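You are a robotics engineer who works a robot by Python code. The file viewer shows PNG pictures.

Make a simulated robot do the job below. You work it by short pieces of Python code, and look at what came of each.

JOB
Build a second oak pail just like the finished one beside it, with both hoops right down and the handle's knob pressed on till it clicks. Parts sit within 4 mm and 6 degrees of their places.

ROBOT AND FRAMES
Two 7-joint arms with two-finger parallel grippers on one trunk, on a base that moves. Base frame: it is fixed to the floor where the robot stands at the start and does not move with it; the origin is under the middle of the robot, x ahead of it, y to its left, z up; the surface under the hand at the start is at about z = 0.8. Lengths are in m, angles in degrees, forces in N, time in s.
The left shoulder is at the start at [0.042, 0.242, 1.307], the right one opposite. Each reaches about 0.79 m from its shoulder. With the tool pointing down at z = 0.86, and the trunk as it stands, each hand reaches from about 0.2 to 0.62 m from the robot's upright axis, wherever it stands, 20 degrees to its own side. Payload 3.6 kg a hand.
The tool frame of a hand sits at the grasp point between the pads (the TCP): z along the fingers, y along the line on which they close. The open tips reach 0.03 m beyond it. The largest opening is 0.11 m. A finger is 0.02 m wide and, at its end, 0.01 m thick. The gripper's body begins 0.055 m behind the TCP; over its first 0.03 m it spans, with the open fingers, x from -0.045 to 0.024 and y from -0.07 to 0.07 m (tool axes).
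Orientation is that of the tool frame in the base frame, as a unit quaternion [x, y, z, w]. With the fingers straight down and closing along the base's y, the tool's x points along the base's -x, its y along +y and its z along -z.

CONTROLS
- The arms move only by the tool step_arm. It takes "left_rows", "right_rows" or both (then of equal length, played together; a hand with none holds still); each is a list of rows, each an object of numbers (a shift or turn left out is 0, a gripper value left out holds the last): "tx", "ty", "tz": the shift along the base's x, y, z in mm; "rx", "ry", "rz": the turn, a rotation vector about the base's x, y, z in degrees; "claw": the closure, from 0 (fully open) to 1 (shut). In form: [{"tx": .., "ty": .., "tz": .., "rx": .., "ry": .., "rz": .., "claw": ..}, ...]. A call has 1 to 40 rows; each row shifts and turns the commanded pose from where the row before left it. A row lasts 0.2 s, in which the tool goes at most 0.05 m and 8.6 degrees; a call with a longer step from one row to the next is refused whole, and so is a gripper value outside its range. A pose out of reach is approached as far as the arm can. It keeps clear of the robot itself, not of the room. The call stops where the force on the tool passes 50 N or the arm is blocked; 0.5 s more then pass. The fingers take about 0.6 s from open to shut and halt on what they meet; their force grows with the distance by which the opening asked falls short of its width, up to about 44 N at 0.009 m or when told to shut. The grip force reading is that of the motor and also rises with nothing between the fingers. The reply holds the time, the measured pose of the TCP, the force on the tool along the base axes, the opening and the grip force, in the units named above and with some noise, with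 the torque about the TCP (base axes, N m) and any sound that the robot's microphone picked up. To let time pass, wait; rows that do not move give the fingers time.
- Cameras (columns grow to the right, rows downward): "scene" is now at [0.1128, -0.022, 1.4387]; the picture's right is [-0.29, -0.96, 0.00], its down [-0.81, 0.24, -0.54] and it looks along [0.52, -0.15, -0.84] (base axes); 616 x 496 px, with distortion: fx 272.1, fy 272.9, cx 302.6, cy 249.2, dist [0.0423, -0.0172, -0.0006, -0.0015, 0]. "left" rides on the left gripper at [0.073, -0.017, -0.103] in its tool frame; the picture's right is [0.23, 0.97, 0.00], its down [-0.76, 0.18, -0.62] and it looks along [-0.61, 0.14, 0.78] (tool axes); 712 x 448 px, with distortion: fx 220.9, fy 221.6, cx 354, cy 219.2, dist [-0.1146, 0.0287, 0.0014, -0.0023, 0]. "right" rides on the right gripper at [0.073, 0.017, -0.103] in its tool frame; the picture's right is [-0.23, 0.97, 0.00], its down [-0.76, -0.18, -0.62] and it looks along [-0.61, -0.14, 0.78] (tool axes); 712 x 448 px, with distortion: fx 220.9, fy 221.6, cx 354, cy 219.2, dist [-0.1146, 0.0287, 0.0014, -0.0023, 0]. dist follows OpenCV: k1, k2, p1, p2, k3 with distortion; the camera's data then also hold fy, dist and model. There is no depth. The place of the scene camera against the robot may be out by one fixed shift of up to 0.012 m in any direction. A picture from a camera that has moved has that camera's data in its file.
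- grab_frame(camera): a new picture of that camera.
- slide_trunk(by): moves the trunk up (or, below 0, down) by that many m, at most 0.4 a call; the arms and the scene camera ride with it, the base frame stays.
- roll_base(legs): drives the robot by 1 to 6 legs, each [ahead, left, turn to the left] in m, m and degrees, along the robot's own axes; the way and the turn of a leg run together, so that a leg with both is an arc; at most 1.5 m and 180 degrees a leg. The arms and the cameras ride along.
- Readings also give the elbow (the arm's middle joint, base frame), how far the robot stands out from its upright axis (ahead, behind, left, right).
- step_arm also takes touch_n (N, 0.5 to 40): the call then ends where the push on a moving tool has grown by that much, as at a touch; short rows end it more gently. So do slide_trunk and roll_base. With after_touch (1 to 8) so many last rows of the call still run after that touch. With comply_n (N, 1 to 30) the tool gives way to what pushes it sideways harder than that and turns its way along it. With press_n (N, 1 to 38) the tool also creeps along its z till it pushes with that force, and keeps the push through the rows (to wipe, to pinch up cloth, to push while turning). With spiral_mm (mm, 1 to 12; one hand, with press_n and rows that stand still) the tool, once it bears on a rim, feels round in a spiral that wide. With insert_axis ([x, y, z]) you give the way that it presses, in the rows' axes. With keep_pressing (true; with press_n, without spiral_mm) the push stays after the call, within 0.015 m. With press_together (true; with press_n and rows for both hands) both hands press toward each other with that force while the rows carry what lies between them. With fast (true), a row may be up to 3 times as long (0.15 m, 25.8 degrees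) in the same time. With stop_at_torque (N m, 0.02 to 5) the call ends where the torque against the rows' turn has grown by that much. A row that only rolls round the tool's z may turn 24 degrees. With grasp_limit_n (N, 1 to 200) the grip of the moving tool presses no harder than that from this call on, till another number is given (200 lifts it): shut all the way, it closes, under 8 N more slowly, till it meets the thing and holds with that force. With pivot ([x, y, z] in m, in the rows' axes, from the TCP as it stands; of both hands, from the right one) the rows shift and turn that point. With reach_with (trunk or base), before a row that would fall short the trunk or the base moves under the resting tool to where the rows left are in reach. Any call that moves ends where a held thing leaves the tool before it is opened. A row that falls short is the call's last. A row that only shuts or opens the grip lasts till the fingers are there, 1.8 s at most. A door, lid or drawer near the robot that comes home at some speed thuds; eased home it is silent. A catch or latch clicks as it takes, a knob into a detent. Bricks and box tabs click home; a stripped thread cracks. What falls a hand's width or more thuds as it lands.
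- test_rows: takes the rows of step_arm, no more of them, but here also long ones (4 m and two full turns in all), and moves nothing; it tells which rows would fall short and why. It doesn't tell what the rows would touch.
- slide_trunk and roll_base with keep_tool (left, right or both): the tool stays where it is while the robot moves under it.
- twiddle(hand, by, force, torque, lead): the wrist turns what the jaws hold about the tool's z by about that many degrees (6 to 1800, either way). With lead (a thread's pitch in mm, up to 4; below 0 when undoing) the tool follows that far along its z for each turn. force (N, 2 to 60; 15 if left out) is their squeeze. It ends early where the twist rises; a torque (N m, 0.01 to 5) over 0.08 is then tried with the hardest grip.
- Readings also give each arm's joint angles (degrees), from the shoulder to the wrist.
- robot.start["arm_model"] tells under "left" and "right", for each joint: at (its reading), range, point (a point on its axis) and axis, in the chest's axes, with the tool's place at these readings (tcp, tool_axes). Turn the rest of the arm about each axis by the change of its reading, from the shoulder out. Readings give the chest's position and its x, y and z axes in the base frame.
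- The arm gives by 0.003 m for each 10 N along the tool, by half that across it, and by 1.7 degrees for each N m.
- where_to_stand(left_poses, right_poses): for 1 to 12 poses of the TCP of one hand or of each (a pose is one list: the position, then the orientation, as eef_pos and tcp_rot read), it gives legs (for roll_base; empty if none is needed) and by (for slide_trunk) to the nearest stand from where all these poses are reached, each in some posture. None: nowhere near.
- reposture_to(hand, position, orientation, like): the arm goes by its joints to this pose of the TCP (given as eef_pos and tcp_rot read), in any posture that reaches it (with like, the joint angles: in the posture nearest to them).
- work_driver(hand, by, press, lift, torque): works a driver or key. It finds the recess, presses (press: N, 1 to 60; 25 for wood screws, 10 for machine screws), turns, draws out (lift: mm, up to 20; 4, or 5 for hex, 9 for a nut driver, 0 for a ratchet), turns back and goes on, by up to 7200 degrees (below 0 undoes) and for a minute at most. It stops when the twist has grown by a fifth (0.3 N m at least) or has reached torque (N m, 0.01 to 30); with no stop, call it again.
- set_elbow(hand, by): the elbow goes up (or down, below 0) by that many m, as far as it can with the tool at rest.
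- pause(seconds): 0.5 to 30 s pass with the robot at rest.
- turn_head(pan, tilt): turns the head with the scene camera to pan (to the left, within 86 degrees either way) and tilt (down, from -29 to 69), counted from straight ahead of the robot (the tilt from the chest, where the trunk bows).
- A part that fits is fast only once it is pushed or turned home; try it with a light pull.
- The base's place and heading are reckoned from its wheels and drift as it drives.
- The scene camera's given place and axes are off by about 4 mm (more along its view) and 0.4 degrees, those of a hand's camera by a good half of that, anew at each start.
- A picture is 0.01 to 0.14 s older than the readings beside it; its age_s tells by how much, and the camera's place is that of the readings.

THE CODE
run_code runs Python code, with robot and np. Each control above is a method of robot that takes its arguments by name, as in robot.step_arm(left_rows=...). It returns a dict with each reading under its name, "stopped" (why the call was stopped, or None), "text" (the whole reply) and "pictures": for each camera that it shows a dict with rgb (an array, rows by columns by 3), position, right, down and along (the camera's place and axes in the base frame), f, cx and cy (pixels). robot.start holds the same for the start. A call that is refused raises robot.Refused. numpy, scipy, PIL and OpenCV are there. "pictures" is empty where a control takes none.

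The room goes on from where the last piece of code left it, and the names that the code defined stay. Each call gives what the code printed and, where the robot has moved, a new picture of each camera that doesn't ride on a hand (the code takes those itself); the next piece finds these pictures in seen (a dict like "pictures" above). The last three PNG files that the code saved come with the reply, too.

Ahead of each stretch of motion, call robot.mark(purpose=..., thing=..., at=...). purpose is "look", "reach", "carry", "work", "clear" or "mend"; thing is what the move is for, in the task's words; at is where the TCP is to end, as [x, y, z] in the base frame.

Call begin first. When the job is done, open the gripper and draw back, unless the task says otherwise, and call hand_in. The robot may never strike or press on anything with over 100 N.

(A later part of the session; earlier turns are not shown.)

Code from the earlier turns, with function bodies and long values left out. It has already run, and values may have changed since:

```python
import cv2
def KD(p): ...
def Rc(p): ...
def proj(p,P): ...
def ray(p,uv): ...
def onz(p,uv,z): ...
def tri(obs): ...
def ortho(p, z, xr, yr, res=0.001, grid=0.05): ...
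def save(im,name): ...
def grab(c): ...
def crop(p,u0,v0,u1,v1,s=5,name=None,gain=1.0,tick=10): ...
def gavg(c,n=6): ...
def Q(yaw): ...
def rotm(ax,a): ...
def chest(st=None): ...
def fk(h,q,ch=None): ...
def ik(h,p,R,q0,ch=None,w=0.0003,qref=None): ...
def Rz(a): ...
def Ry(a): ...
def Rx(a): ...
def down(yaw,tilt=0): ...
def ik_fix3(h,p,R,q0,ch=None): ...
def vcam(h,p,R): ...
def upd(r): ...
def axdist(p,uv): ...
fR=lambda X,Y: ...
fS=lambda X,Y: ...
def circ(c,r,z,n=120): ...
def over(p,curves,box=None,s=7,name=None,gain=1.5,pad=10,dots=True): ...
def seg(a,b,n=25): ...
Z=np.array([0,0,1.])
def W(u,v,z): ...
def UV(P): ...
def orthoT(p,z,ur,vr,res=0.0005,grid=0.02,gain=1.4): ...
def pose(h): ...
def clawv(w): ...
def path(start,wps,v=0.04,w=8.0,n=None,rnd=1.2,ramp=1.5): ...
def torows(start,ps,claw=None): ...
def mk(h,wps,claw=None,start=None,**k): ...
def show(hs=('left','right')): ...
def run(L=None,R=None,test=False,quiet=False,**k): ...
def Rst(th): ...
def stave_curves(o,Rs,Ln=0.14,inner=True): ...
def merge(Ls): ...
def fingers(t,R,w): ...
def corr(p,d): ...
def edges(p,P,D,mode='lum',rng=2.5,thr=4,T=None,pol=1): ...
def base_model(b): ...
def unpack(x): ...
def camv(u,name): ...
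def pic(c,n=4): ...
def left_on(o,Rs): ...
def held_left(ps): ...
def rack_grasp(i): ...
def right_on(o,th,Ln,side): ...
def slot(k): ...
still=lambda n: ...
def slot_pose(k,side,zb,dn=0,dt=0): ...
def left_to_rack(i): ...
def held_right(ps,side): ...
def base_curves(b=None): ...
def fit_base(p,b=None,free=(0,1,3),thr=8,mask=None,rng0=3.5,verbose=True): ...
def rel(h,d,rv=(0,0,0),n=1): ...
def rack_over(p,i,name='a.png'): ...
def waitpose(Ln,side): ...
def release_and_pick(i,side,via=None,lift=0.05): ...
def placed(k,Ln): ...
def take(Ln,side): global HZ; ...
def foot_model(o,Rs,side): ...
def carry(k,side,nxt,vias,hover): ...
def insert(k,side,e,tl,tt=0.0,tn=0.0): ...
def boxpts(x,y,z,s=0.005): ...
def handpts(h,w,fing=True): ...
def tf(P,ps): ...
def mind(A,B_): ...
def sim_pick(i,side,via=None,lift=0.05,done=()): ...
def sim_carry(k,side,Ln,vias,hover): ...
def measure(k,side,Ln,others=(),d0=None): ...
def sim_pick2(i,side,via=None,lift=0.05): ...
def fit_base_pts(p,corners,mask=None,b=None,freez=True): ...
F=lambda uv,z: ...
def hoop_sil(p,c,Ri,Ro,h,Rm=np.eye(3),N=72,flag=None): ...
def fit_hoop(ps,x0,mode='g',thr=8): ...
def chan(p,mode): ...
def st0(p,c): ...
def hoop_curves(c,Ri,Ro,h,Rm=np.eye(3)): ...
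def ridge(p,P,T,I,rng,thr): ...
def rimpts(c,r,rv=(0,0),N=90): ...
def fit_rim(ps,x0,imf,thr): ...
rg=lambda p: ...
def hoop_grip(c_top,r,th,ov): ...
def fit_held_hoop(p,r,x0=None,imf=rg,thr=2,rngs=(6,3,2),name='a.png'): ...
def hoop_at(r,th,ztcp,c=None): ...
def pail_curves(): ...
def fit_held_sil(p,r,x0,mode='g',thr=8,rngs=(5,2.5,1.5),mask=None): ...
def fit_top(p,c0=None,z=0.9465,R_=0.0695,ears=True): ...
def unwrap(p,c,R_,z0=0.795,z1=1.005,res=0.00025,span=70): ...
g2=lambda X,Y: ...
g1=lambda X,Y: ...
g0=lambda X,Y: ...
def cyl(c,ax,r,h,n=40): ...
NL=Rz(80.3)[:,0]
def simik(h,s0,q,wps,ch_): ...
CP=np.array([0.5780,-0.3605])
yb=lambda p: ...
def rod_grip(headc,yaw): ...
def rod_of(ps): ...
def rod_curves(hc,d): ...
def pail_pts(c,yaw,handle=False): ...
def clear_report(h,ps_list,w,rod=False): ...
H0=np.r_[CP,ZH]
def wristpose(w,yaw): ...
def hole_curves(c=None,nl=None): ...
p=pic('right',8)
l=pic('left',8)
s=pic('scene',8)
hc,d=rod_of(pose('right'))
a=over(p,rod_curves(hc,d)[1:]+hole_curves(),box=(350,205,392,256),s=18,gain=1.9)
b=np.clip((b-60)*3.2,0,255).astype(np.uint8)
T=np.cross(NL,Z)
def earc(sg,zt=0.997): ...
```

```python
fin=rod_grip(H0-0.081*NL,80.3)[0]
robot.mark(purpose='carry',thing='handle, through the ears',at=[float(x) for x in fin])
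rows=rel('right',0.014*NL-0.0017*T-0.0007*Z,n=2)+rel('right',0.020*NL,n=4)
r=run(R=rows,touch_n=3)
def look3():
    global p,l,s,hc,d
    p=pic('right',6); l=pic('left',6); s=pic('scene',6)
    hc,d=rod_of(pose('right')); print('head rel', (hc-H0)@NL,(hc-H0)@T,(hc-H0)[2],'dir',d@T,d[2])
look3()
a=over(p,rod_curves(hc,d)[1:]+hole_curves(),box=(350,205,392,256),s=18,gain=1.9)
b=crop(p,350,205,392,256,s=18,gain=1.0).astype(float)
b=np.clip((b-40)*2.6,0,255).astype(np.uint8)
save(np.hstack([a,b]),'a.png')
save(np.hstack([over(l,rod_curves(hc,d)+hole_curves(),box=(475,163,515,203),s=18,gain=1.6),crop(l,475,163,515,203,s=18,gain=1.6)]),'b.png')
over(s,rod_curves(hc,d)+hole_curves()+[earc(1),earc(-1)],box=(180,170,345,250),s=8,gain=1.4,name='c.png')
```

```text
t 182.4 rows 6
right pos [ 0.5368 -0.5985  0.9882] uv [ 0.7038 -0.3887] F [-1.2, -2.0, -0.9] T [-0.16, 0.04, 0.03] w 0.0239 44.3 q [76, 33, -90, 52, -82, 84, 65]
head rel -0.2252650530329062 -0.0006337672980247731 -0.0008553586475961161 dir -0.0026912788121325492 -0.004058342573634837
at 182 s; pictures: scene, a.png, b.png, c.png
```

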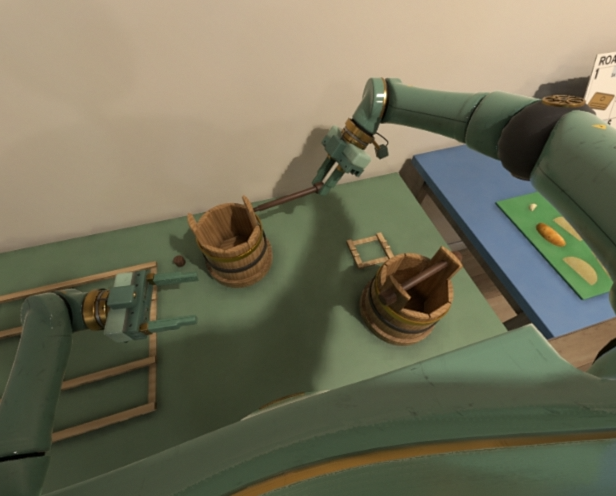

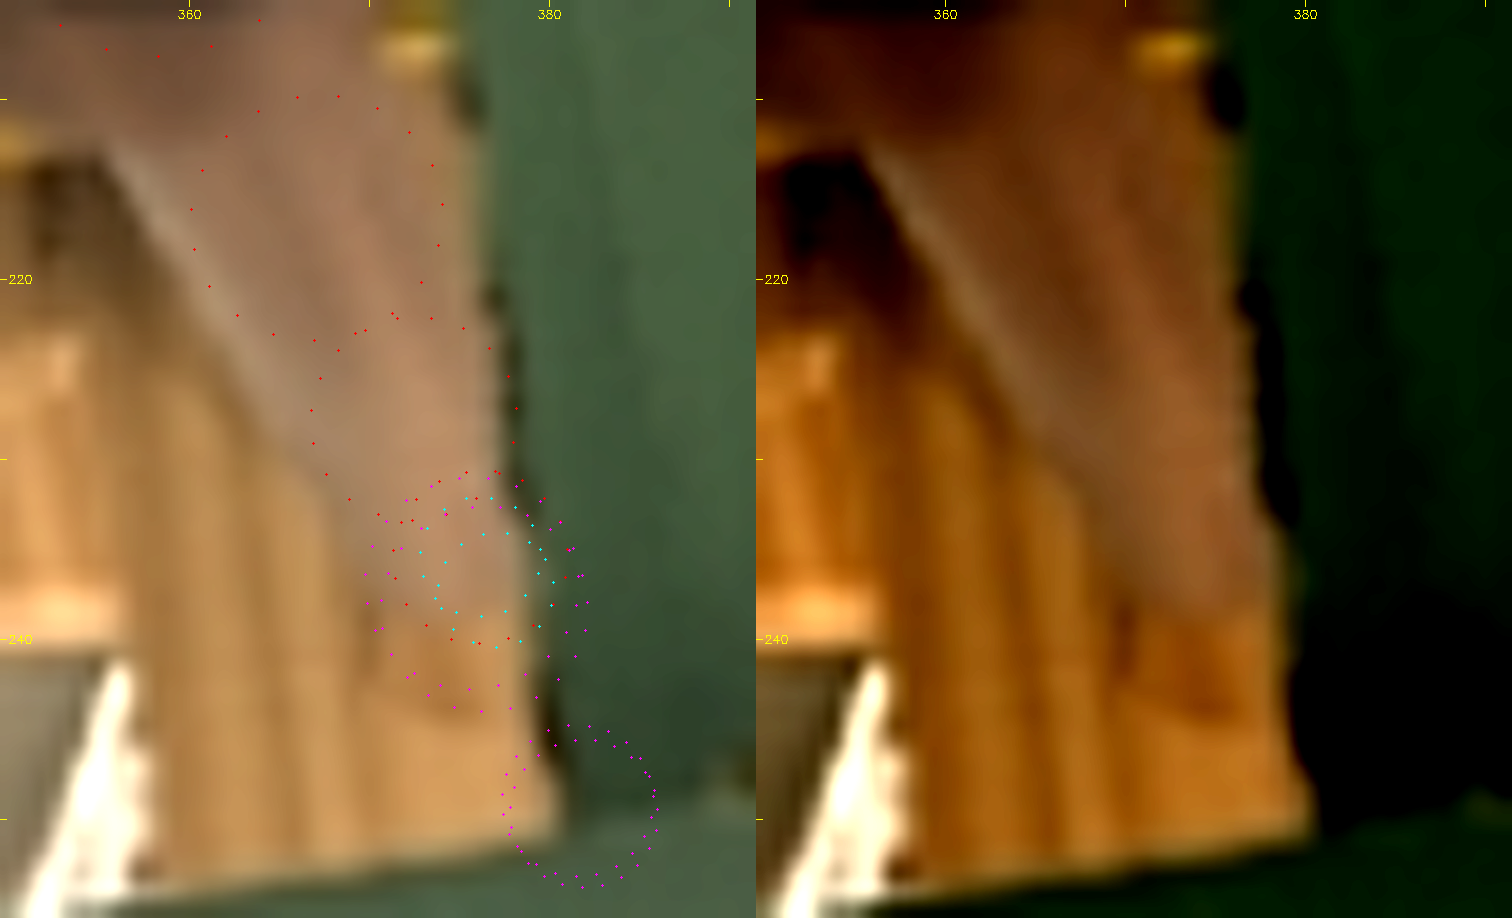

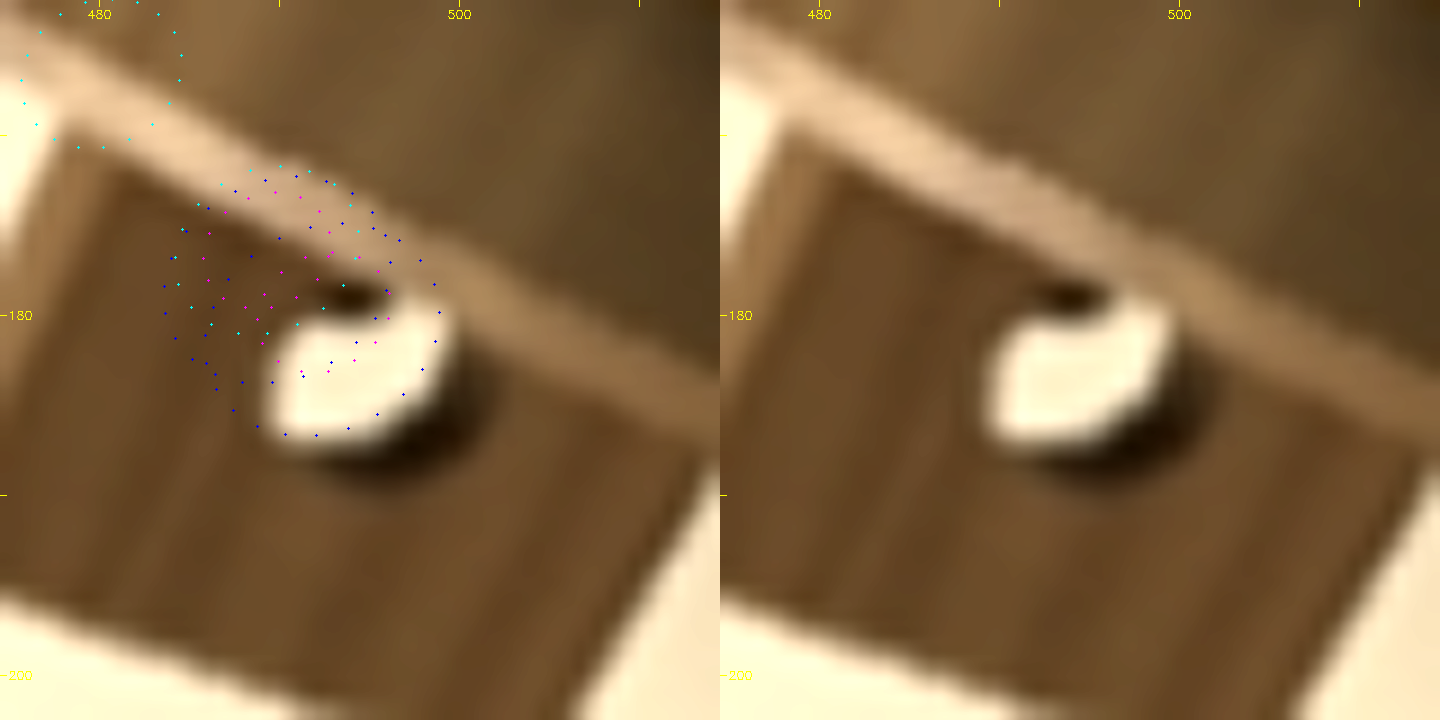

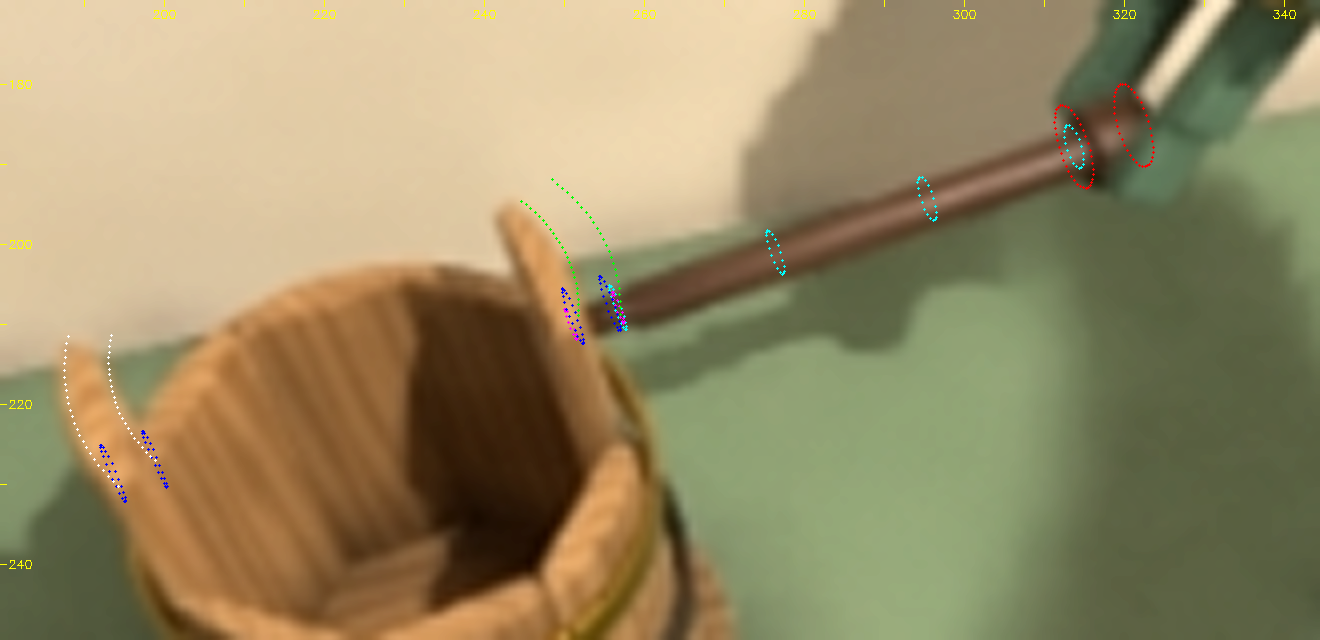

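```python
l1,p1,s1=l,p,s
over(l,pail_curves()+hole_curves(),box=(440,0,712,280),s=4,gain=1.6,name='a.png')
over(s,pail_curves(),box=(170,180,290,295),s=9,gain=1.4,name='b.png')
over(p,pail_curves(),box=(310,115,440,260),s=7,gain=1.6,name='c.png')
```

```text
at 182 s; pictures: a.png, b.png, c.png
```

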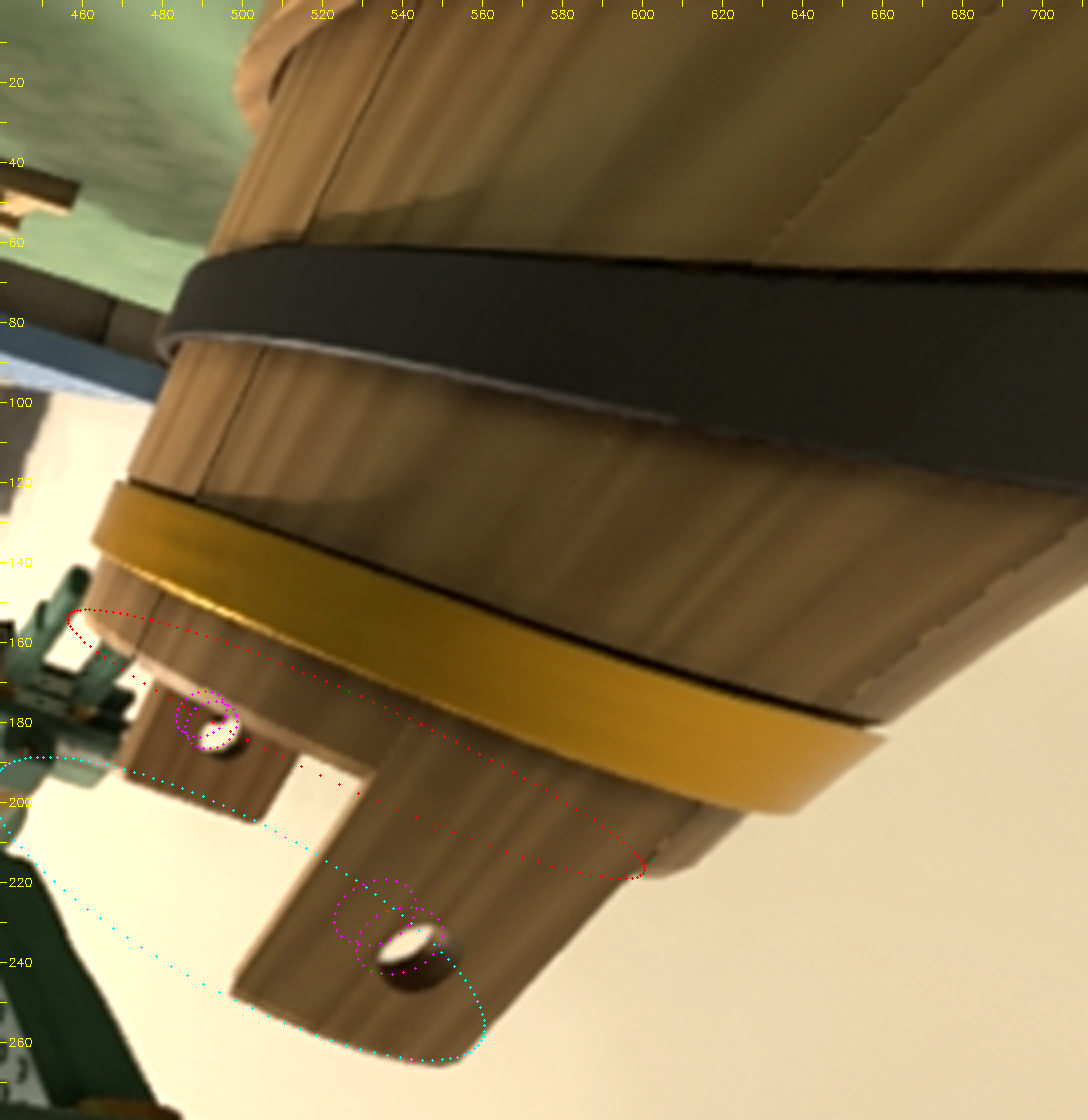

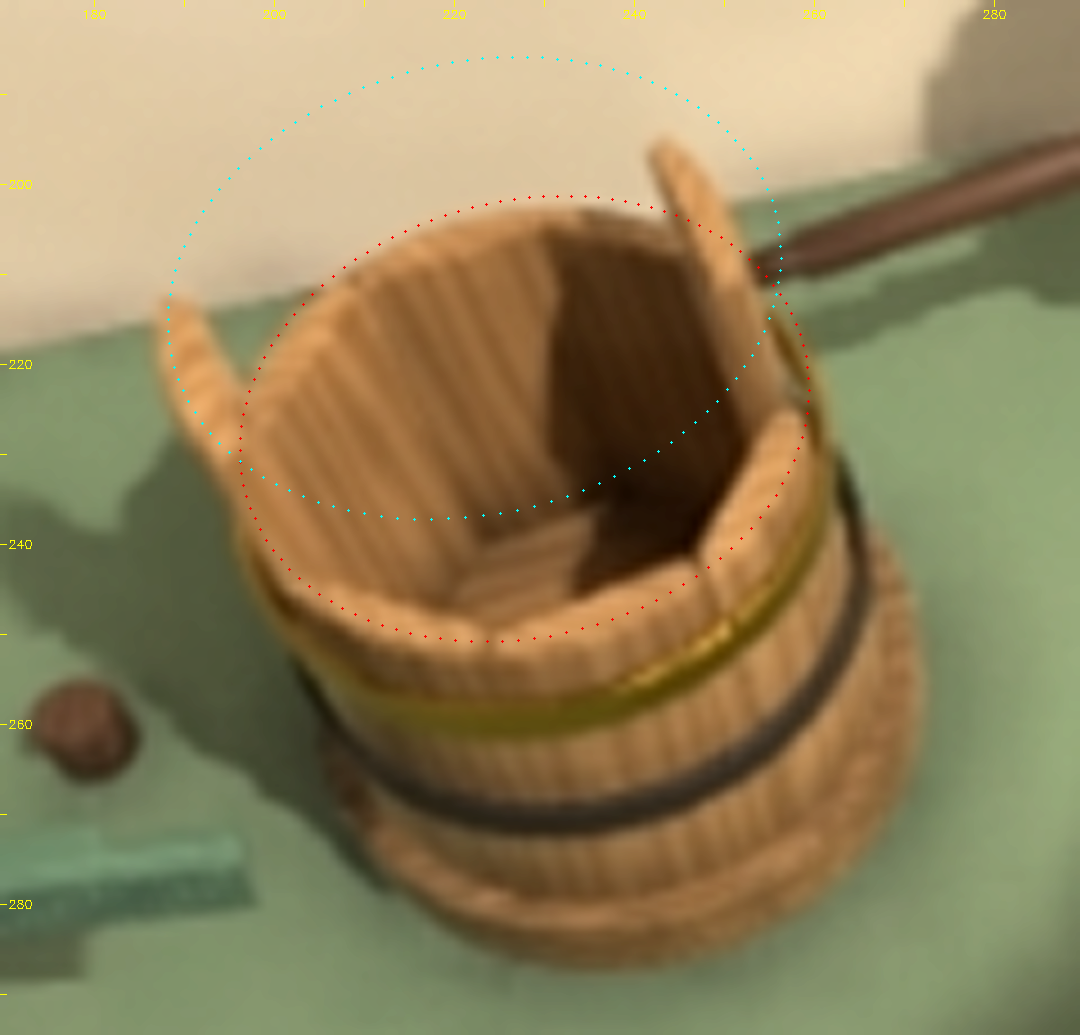

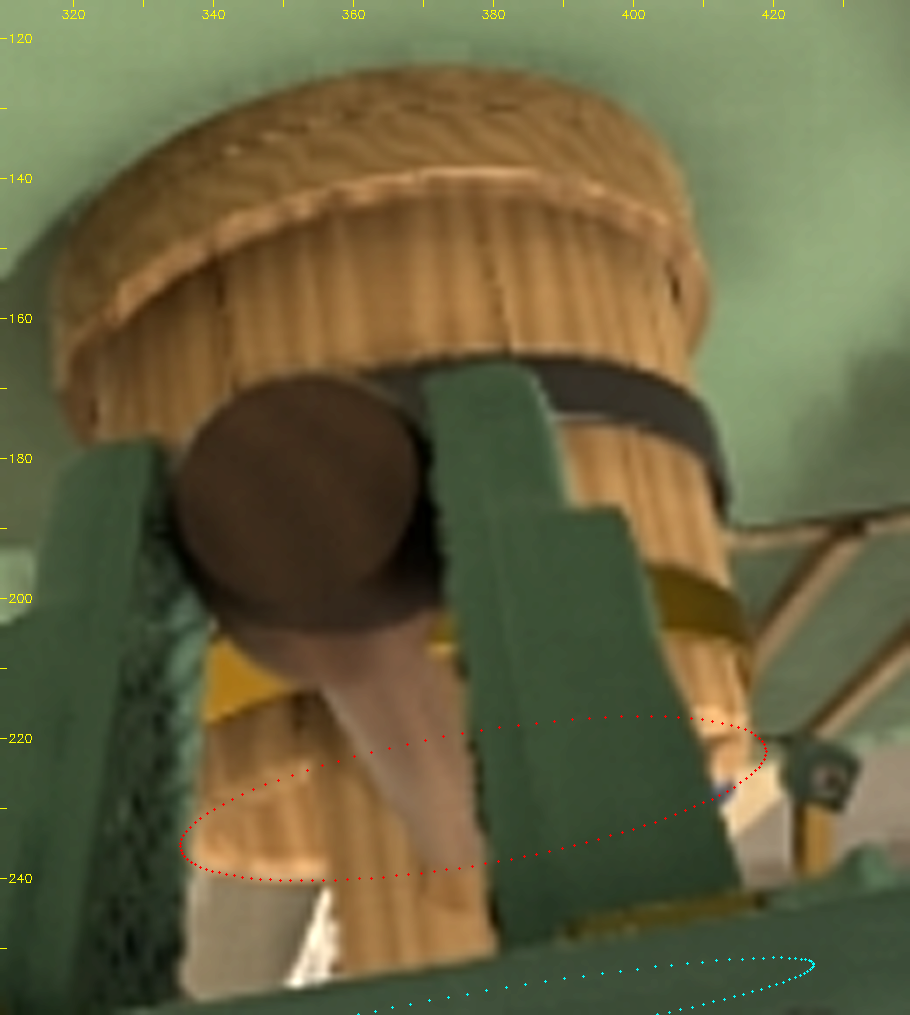

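```python
tg=pose('right')[0]-0.008*NL+0.0038*Z+0.0015*T
robot.mark(purpose='mend',thing='handle tip, off the rim of the hole',at=[float(x) for x in tg])
rows=rel('right',-0.004*NL)+rel('right',-0.003*NL+0.0012*Z+0.0005*T)+rel('right',-0.001*NL+0.0026*Z+0.001*T)+still(2)
r=run(R=rows)
def look4():
    look3()
    a=over(p,rod_curves(hc,d)[1:]+hole_curves(),box=(350,205,392,256),s=18,gain=1.9)
    b=crop(p,350,205,392,256,s=18,gain=1.0).astype(float)
    b=np.clip((b-40)*2.6,0,255).astype(np.uint8)
    save(np.hstack([a,b]),'a.png')
    save(np.hstack([over(l,rod_curves(hc,d)+hole_curves(),box=(475,163,515,203),s=18,gain=1.6),crop(l,475,163,515,203,s=18,gain=2.2)]),'b.png')
    over(s,rod_curves(hc,d)+hole_curves()+[earc(1),earc(-1)],box=(180,170,345,250),s=8,gain=1.4,name='c.png')
look4()
```

```text
t 183.6 rows 5
right pos [ 0.5359 -0.6062  0.9937] uv [ 0.7055 -0.3962] F [0.0, 0.1, 0.0] T [-0.04, 0.02, 0.01] w 0.0239 44.1 q [77, 33, -90, 51, -82, 85, 64]
head rel -0.2329322911218878 -0.0002742537978918353 0.0047163107055395725 dir -0.00445416394706813 0.0003282966131208353
at 184 s; pictures: scene, a.png, b.png, c.png
```

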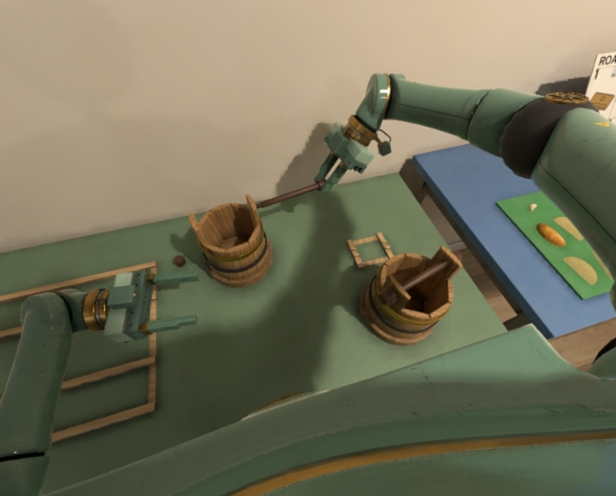

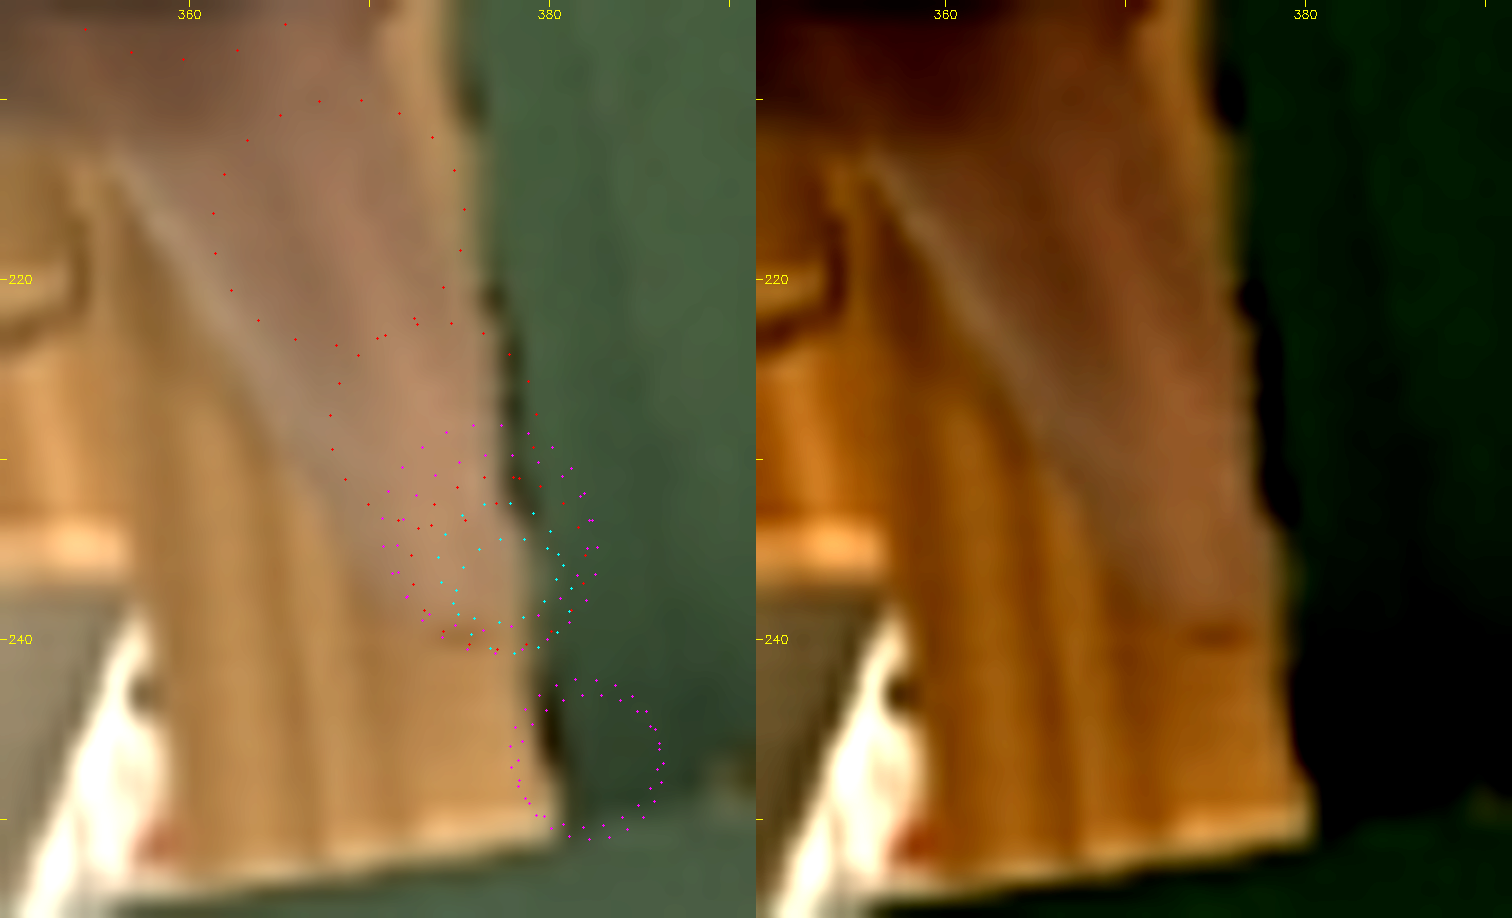

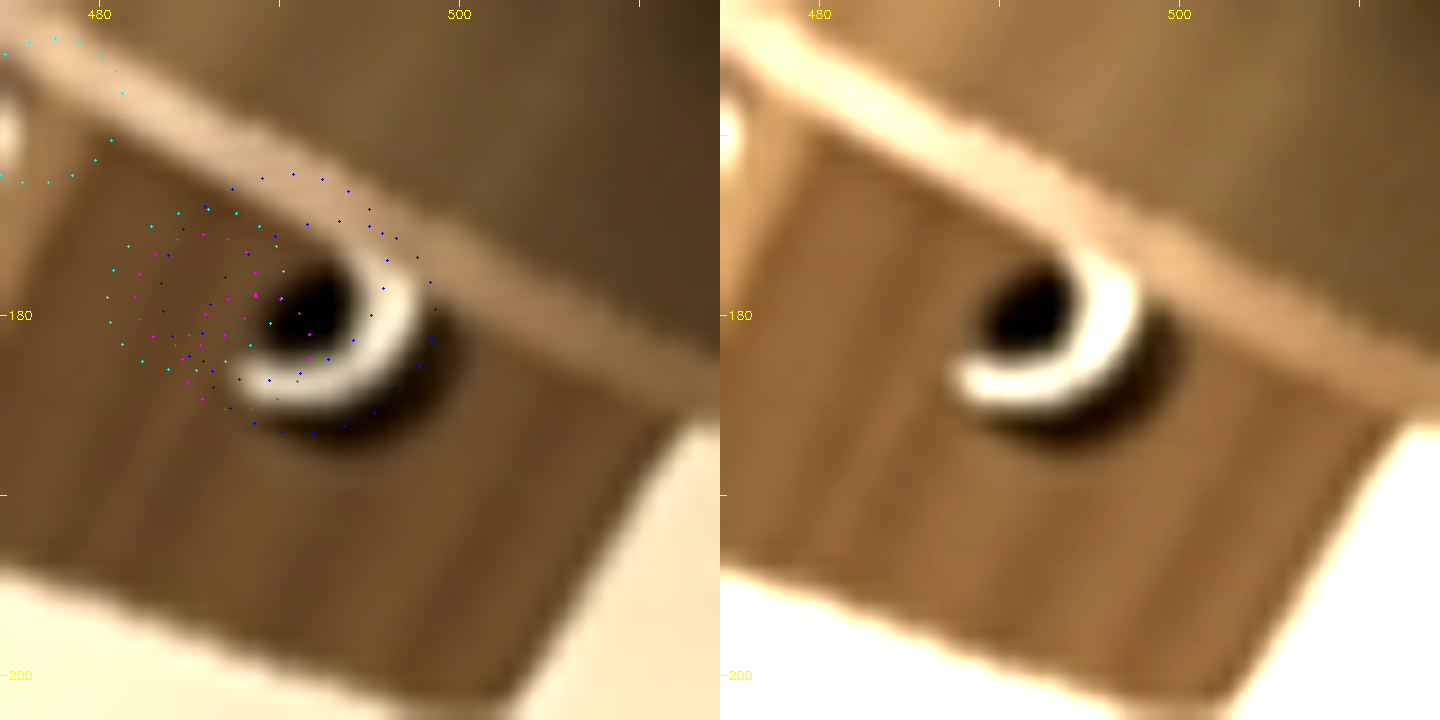

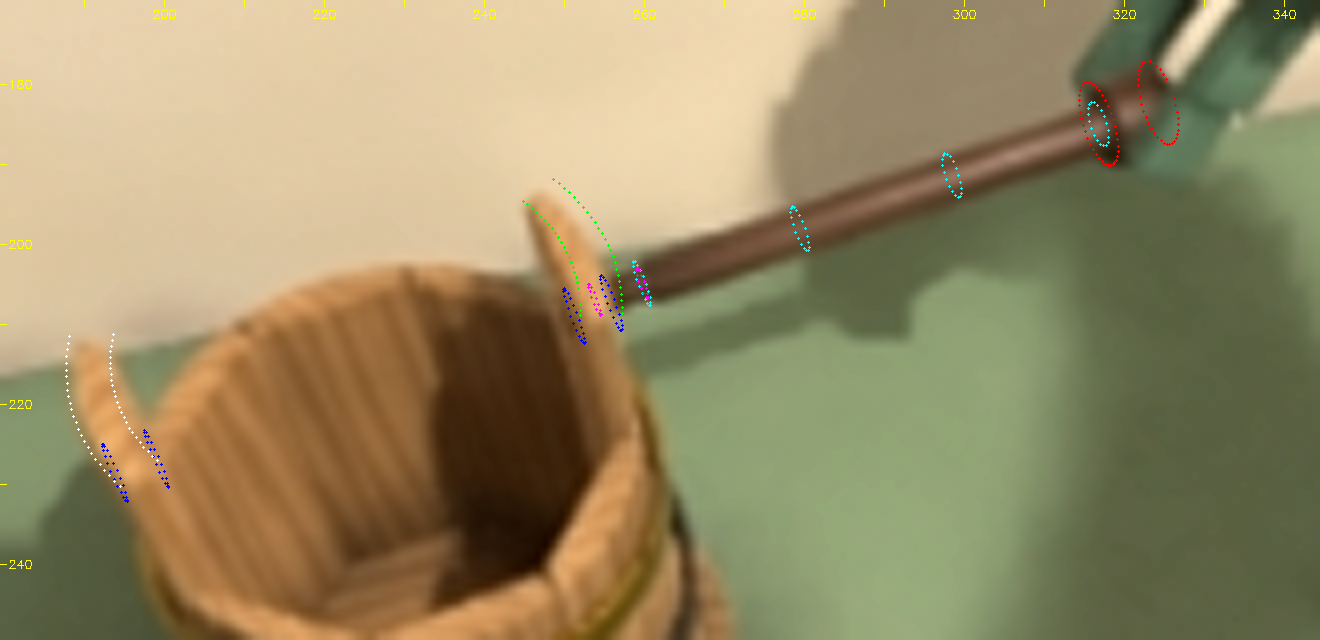

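```python
robot.mark(purpose='carry',thing='handle, through the ears',at=[float(x) for x in fin+0.003*Z])
rows=rel('right',0.006*NL-0.0007*Z+0.0007*T,n=2)+rel('right',0.016*NL,n=5)
r=run(R=rows,touch_n=1.2)
look4()
```

```text
STOP: stopped in row 6 (right hand): the force on the tool changed by as much as was asked; the commanded pose now lies on the row's line, as far along as the tool got {'stopped in row 6 (right hand)': "the force on the tool changed by as much as was asked; the commanded pose now lies on the row's line, as far along as the tool got"}
t 185.3 rows 7
right pos [ 0.5392 -0.5931  0.9923] uv [ 0.7043 -0.3828] F [-0.3, 0.6, -0.1] T [0.02, 0.03, 0.01] w 0.0239 43.9 q [77, 32, -90, 52, -82, 84, 66]
head rel -0.21949534238966079 0.0007283416132411126 0.003286269178751411 dir -0.006310556616681253 -0.0015159605095851347
at 185 s; pictures: scene, a.png, b.png, c.png
```

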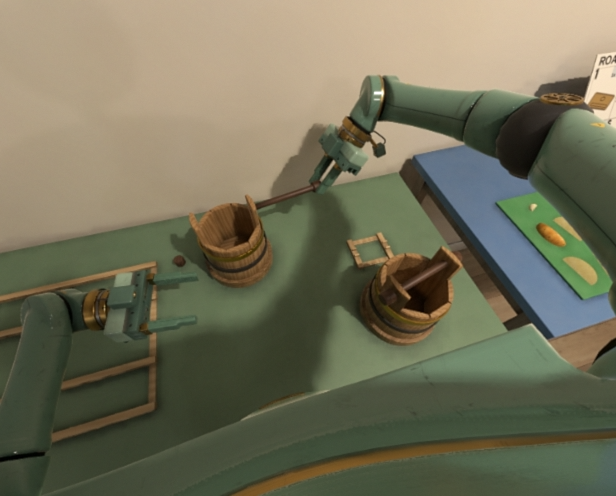

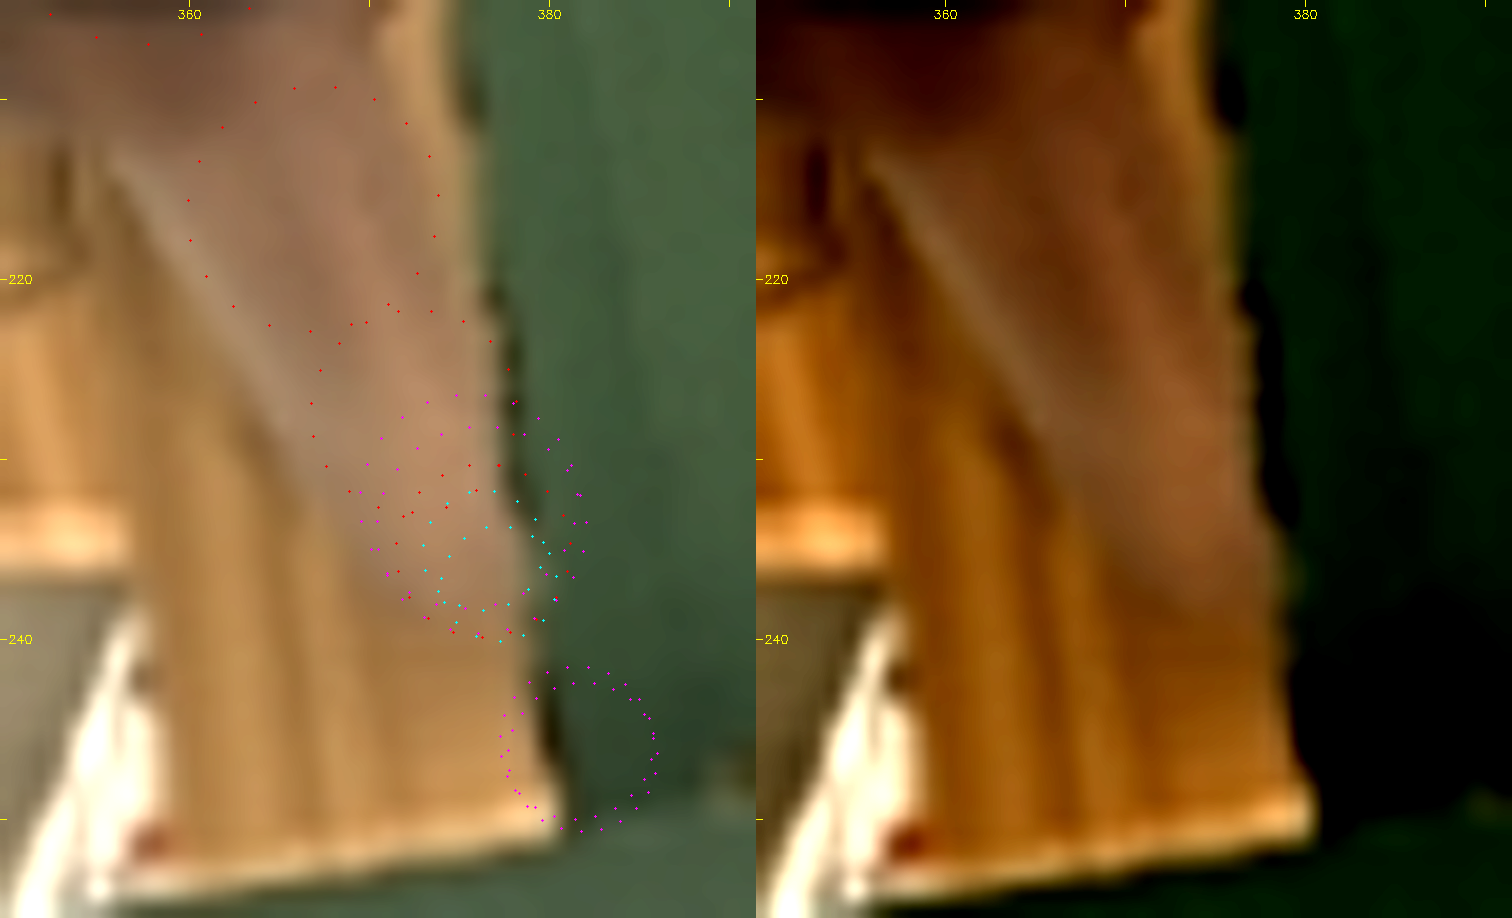

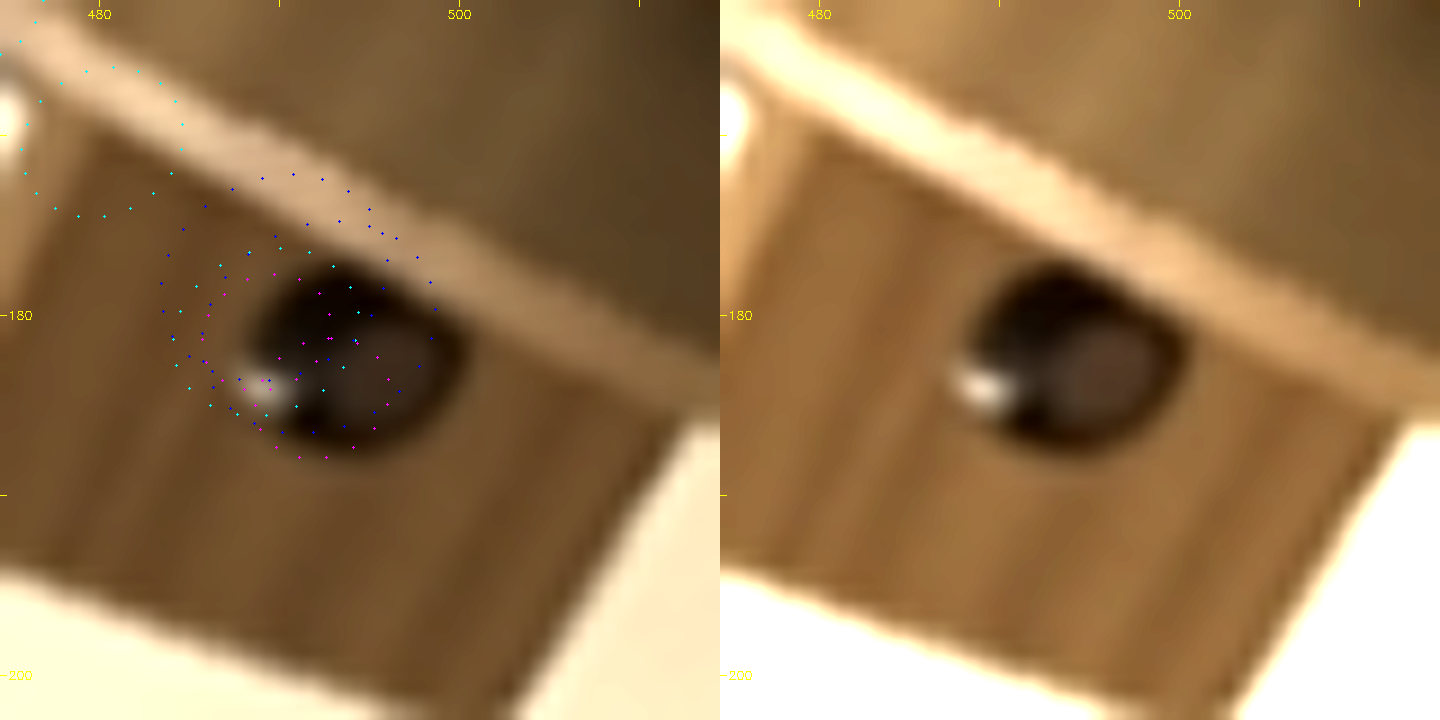

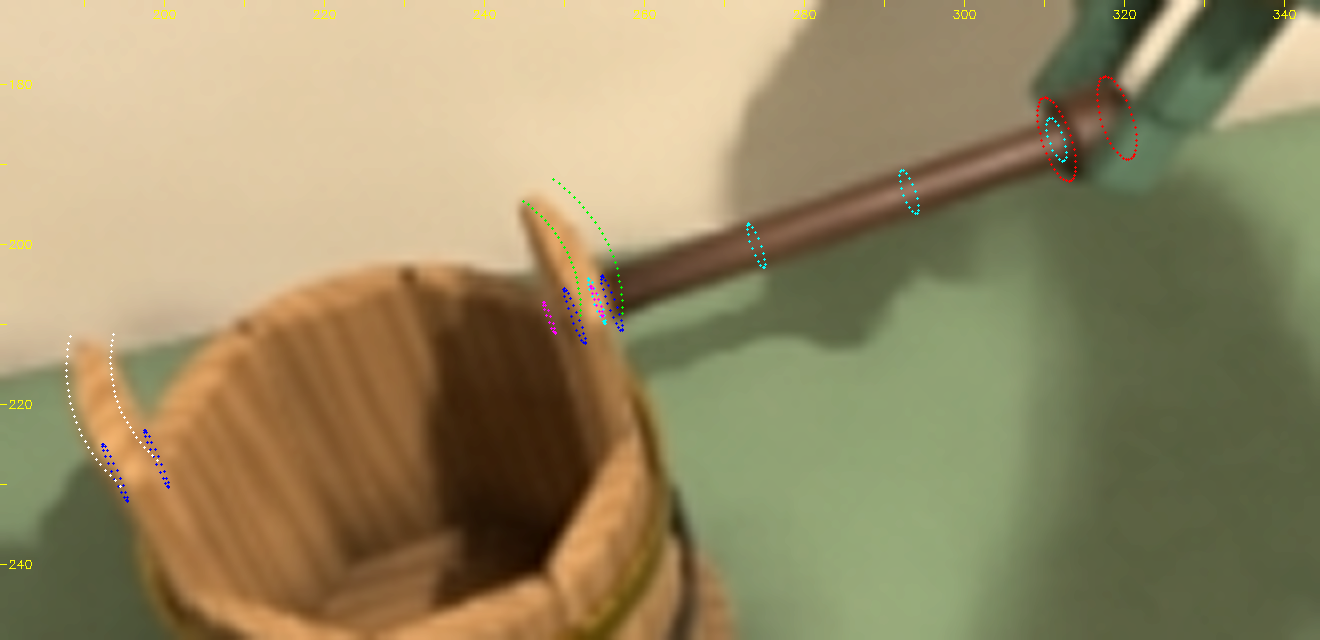

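```python
rows=rel('right',-0.001*NL-0.0003*Z-0.0013*T)+still(1)+rel('right',0.015*NL,n=5)
r=run(R=rows,touch_n=1.5)
look4()
save(np.hstack([over(l,rod_curves(hc,d)+hole_curves(),box=(475,163,515,203),s=18,gain=1.6),crop(l,475,163,515,203,s=18,gain=3)]),'b.png')
```

```text
t 187.1 rows 7
right pos [ 0.5414 -0.5799  0.991 ] uv [ 0.702  -0.3696] F [-0.1, -0.7, -0.5] T [0.02, 0.03, 0.03] w 0.0239 43.6 q [77, 32, -90, 54, -83, 82, 69]
head rel -0.20611337996264492 0.0006728294349785338 0.001986269178751443 dir -0.006310556616681253 -0.0015159605095851347
at 187 s; pictures: scene, a.png, c.png, b.png
```

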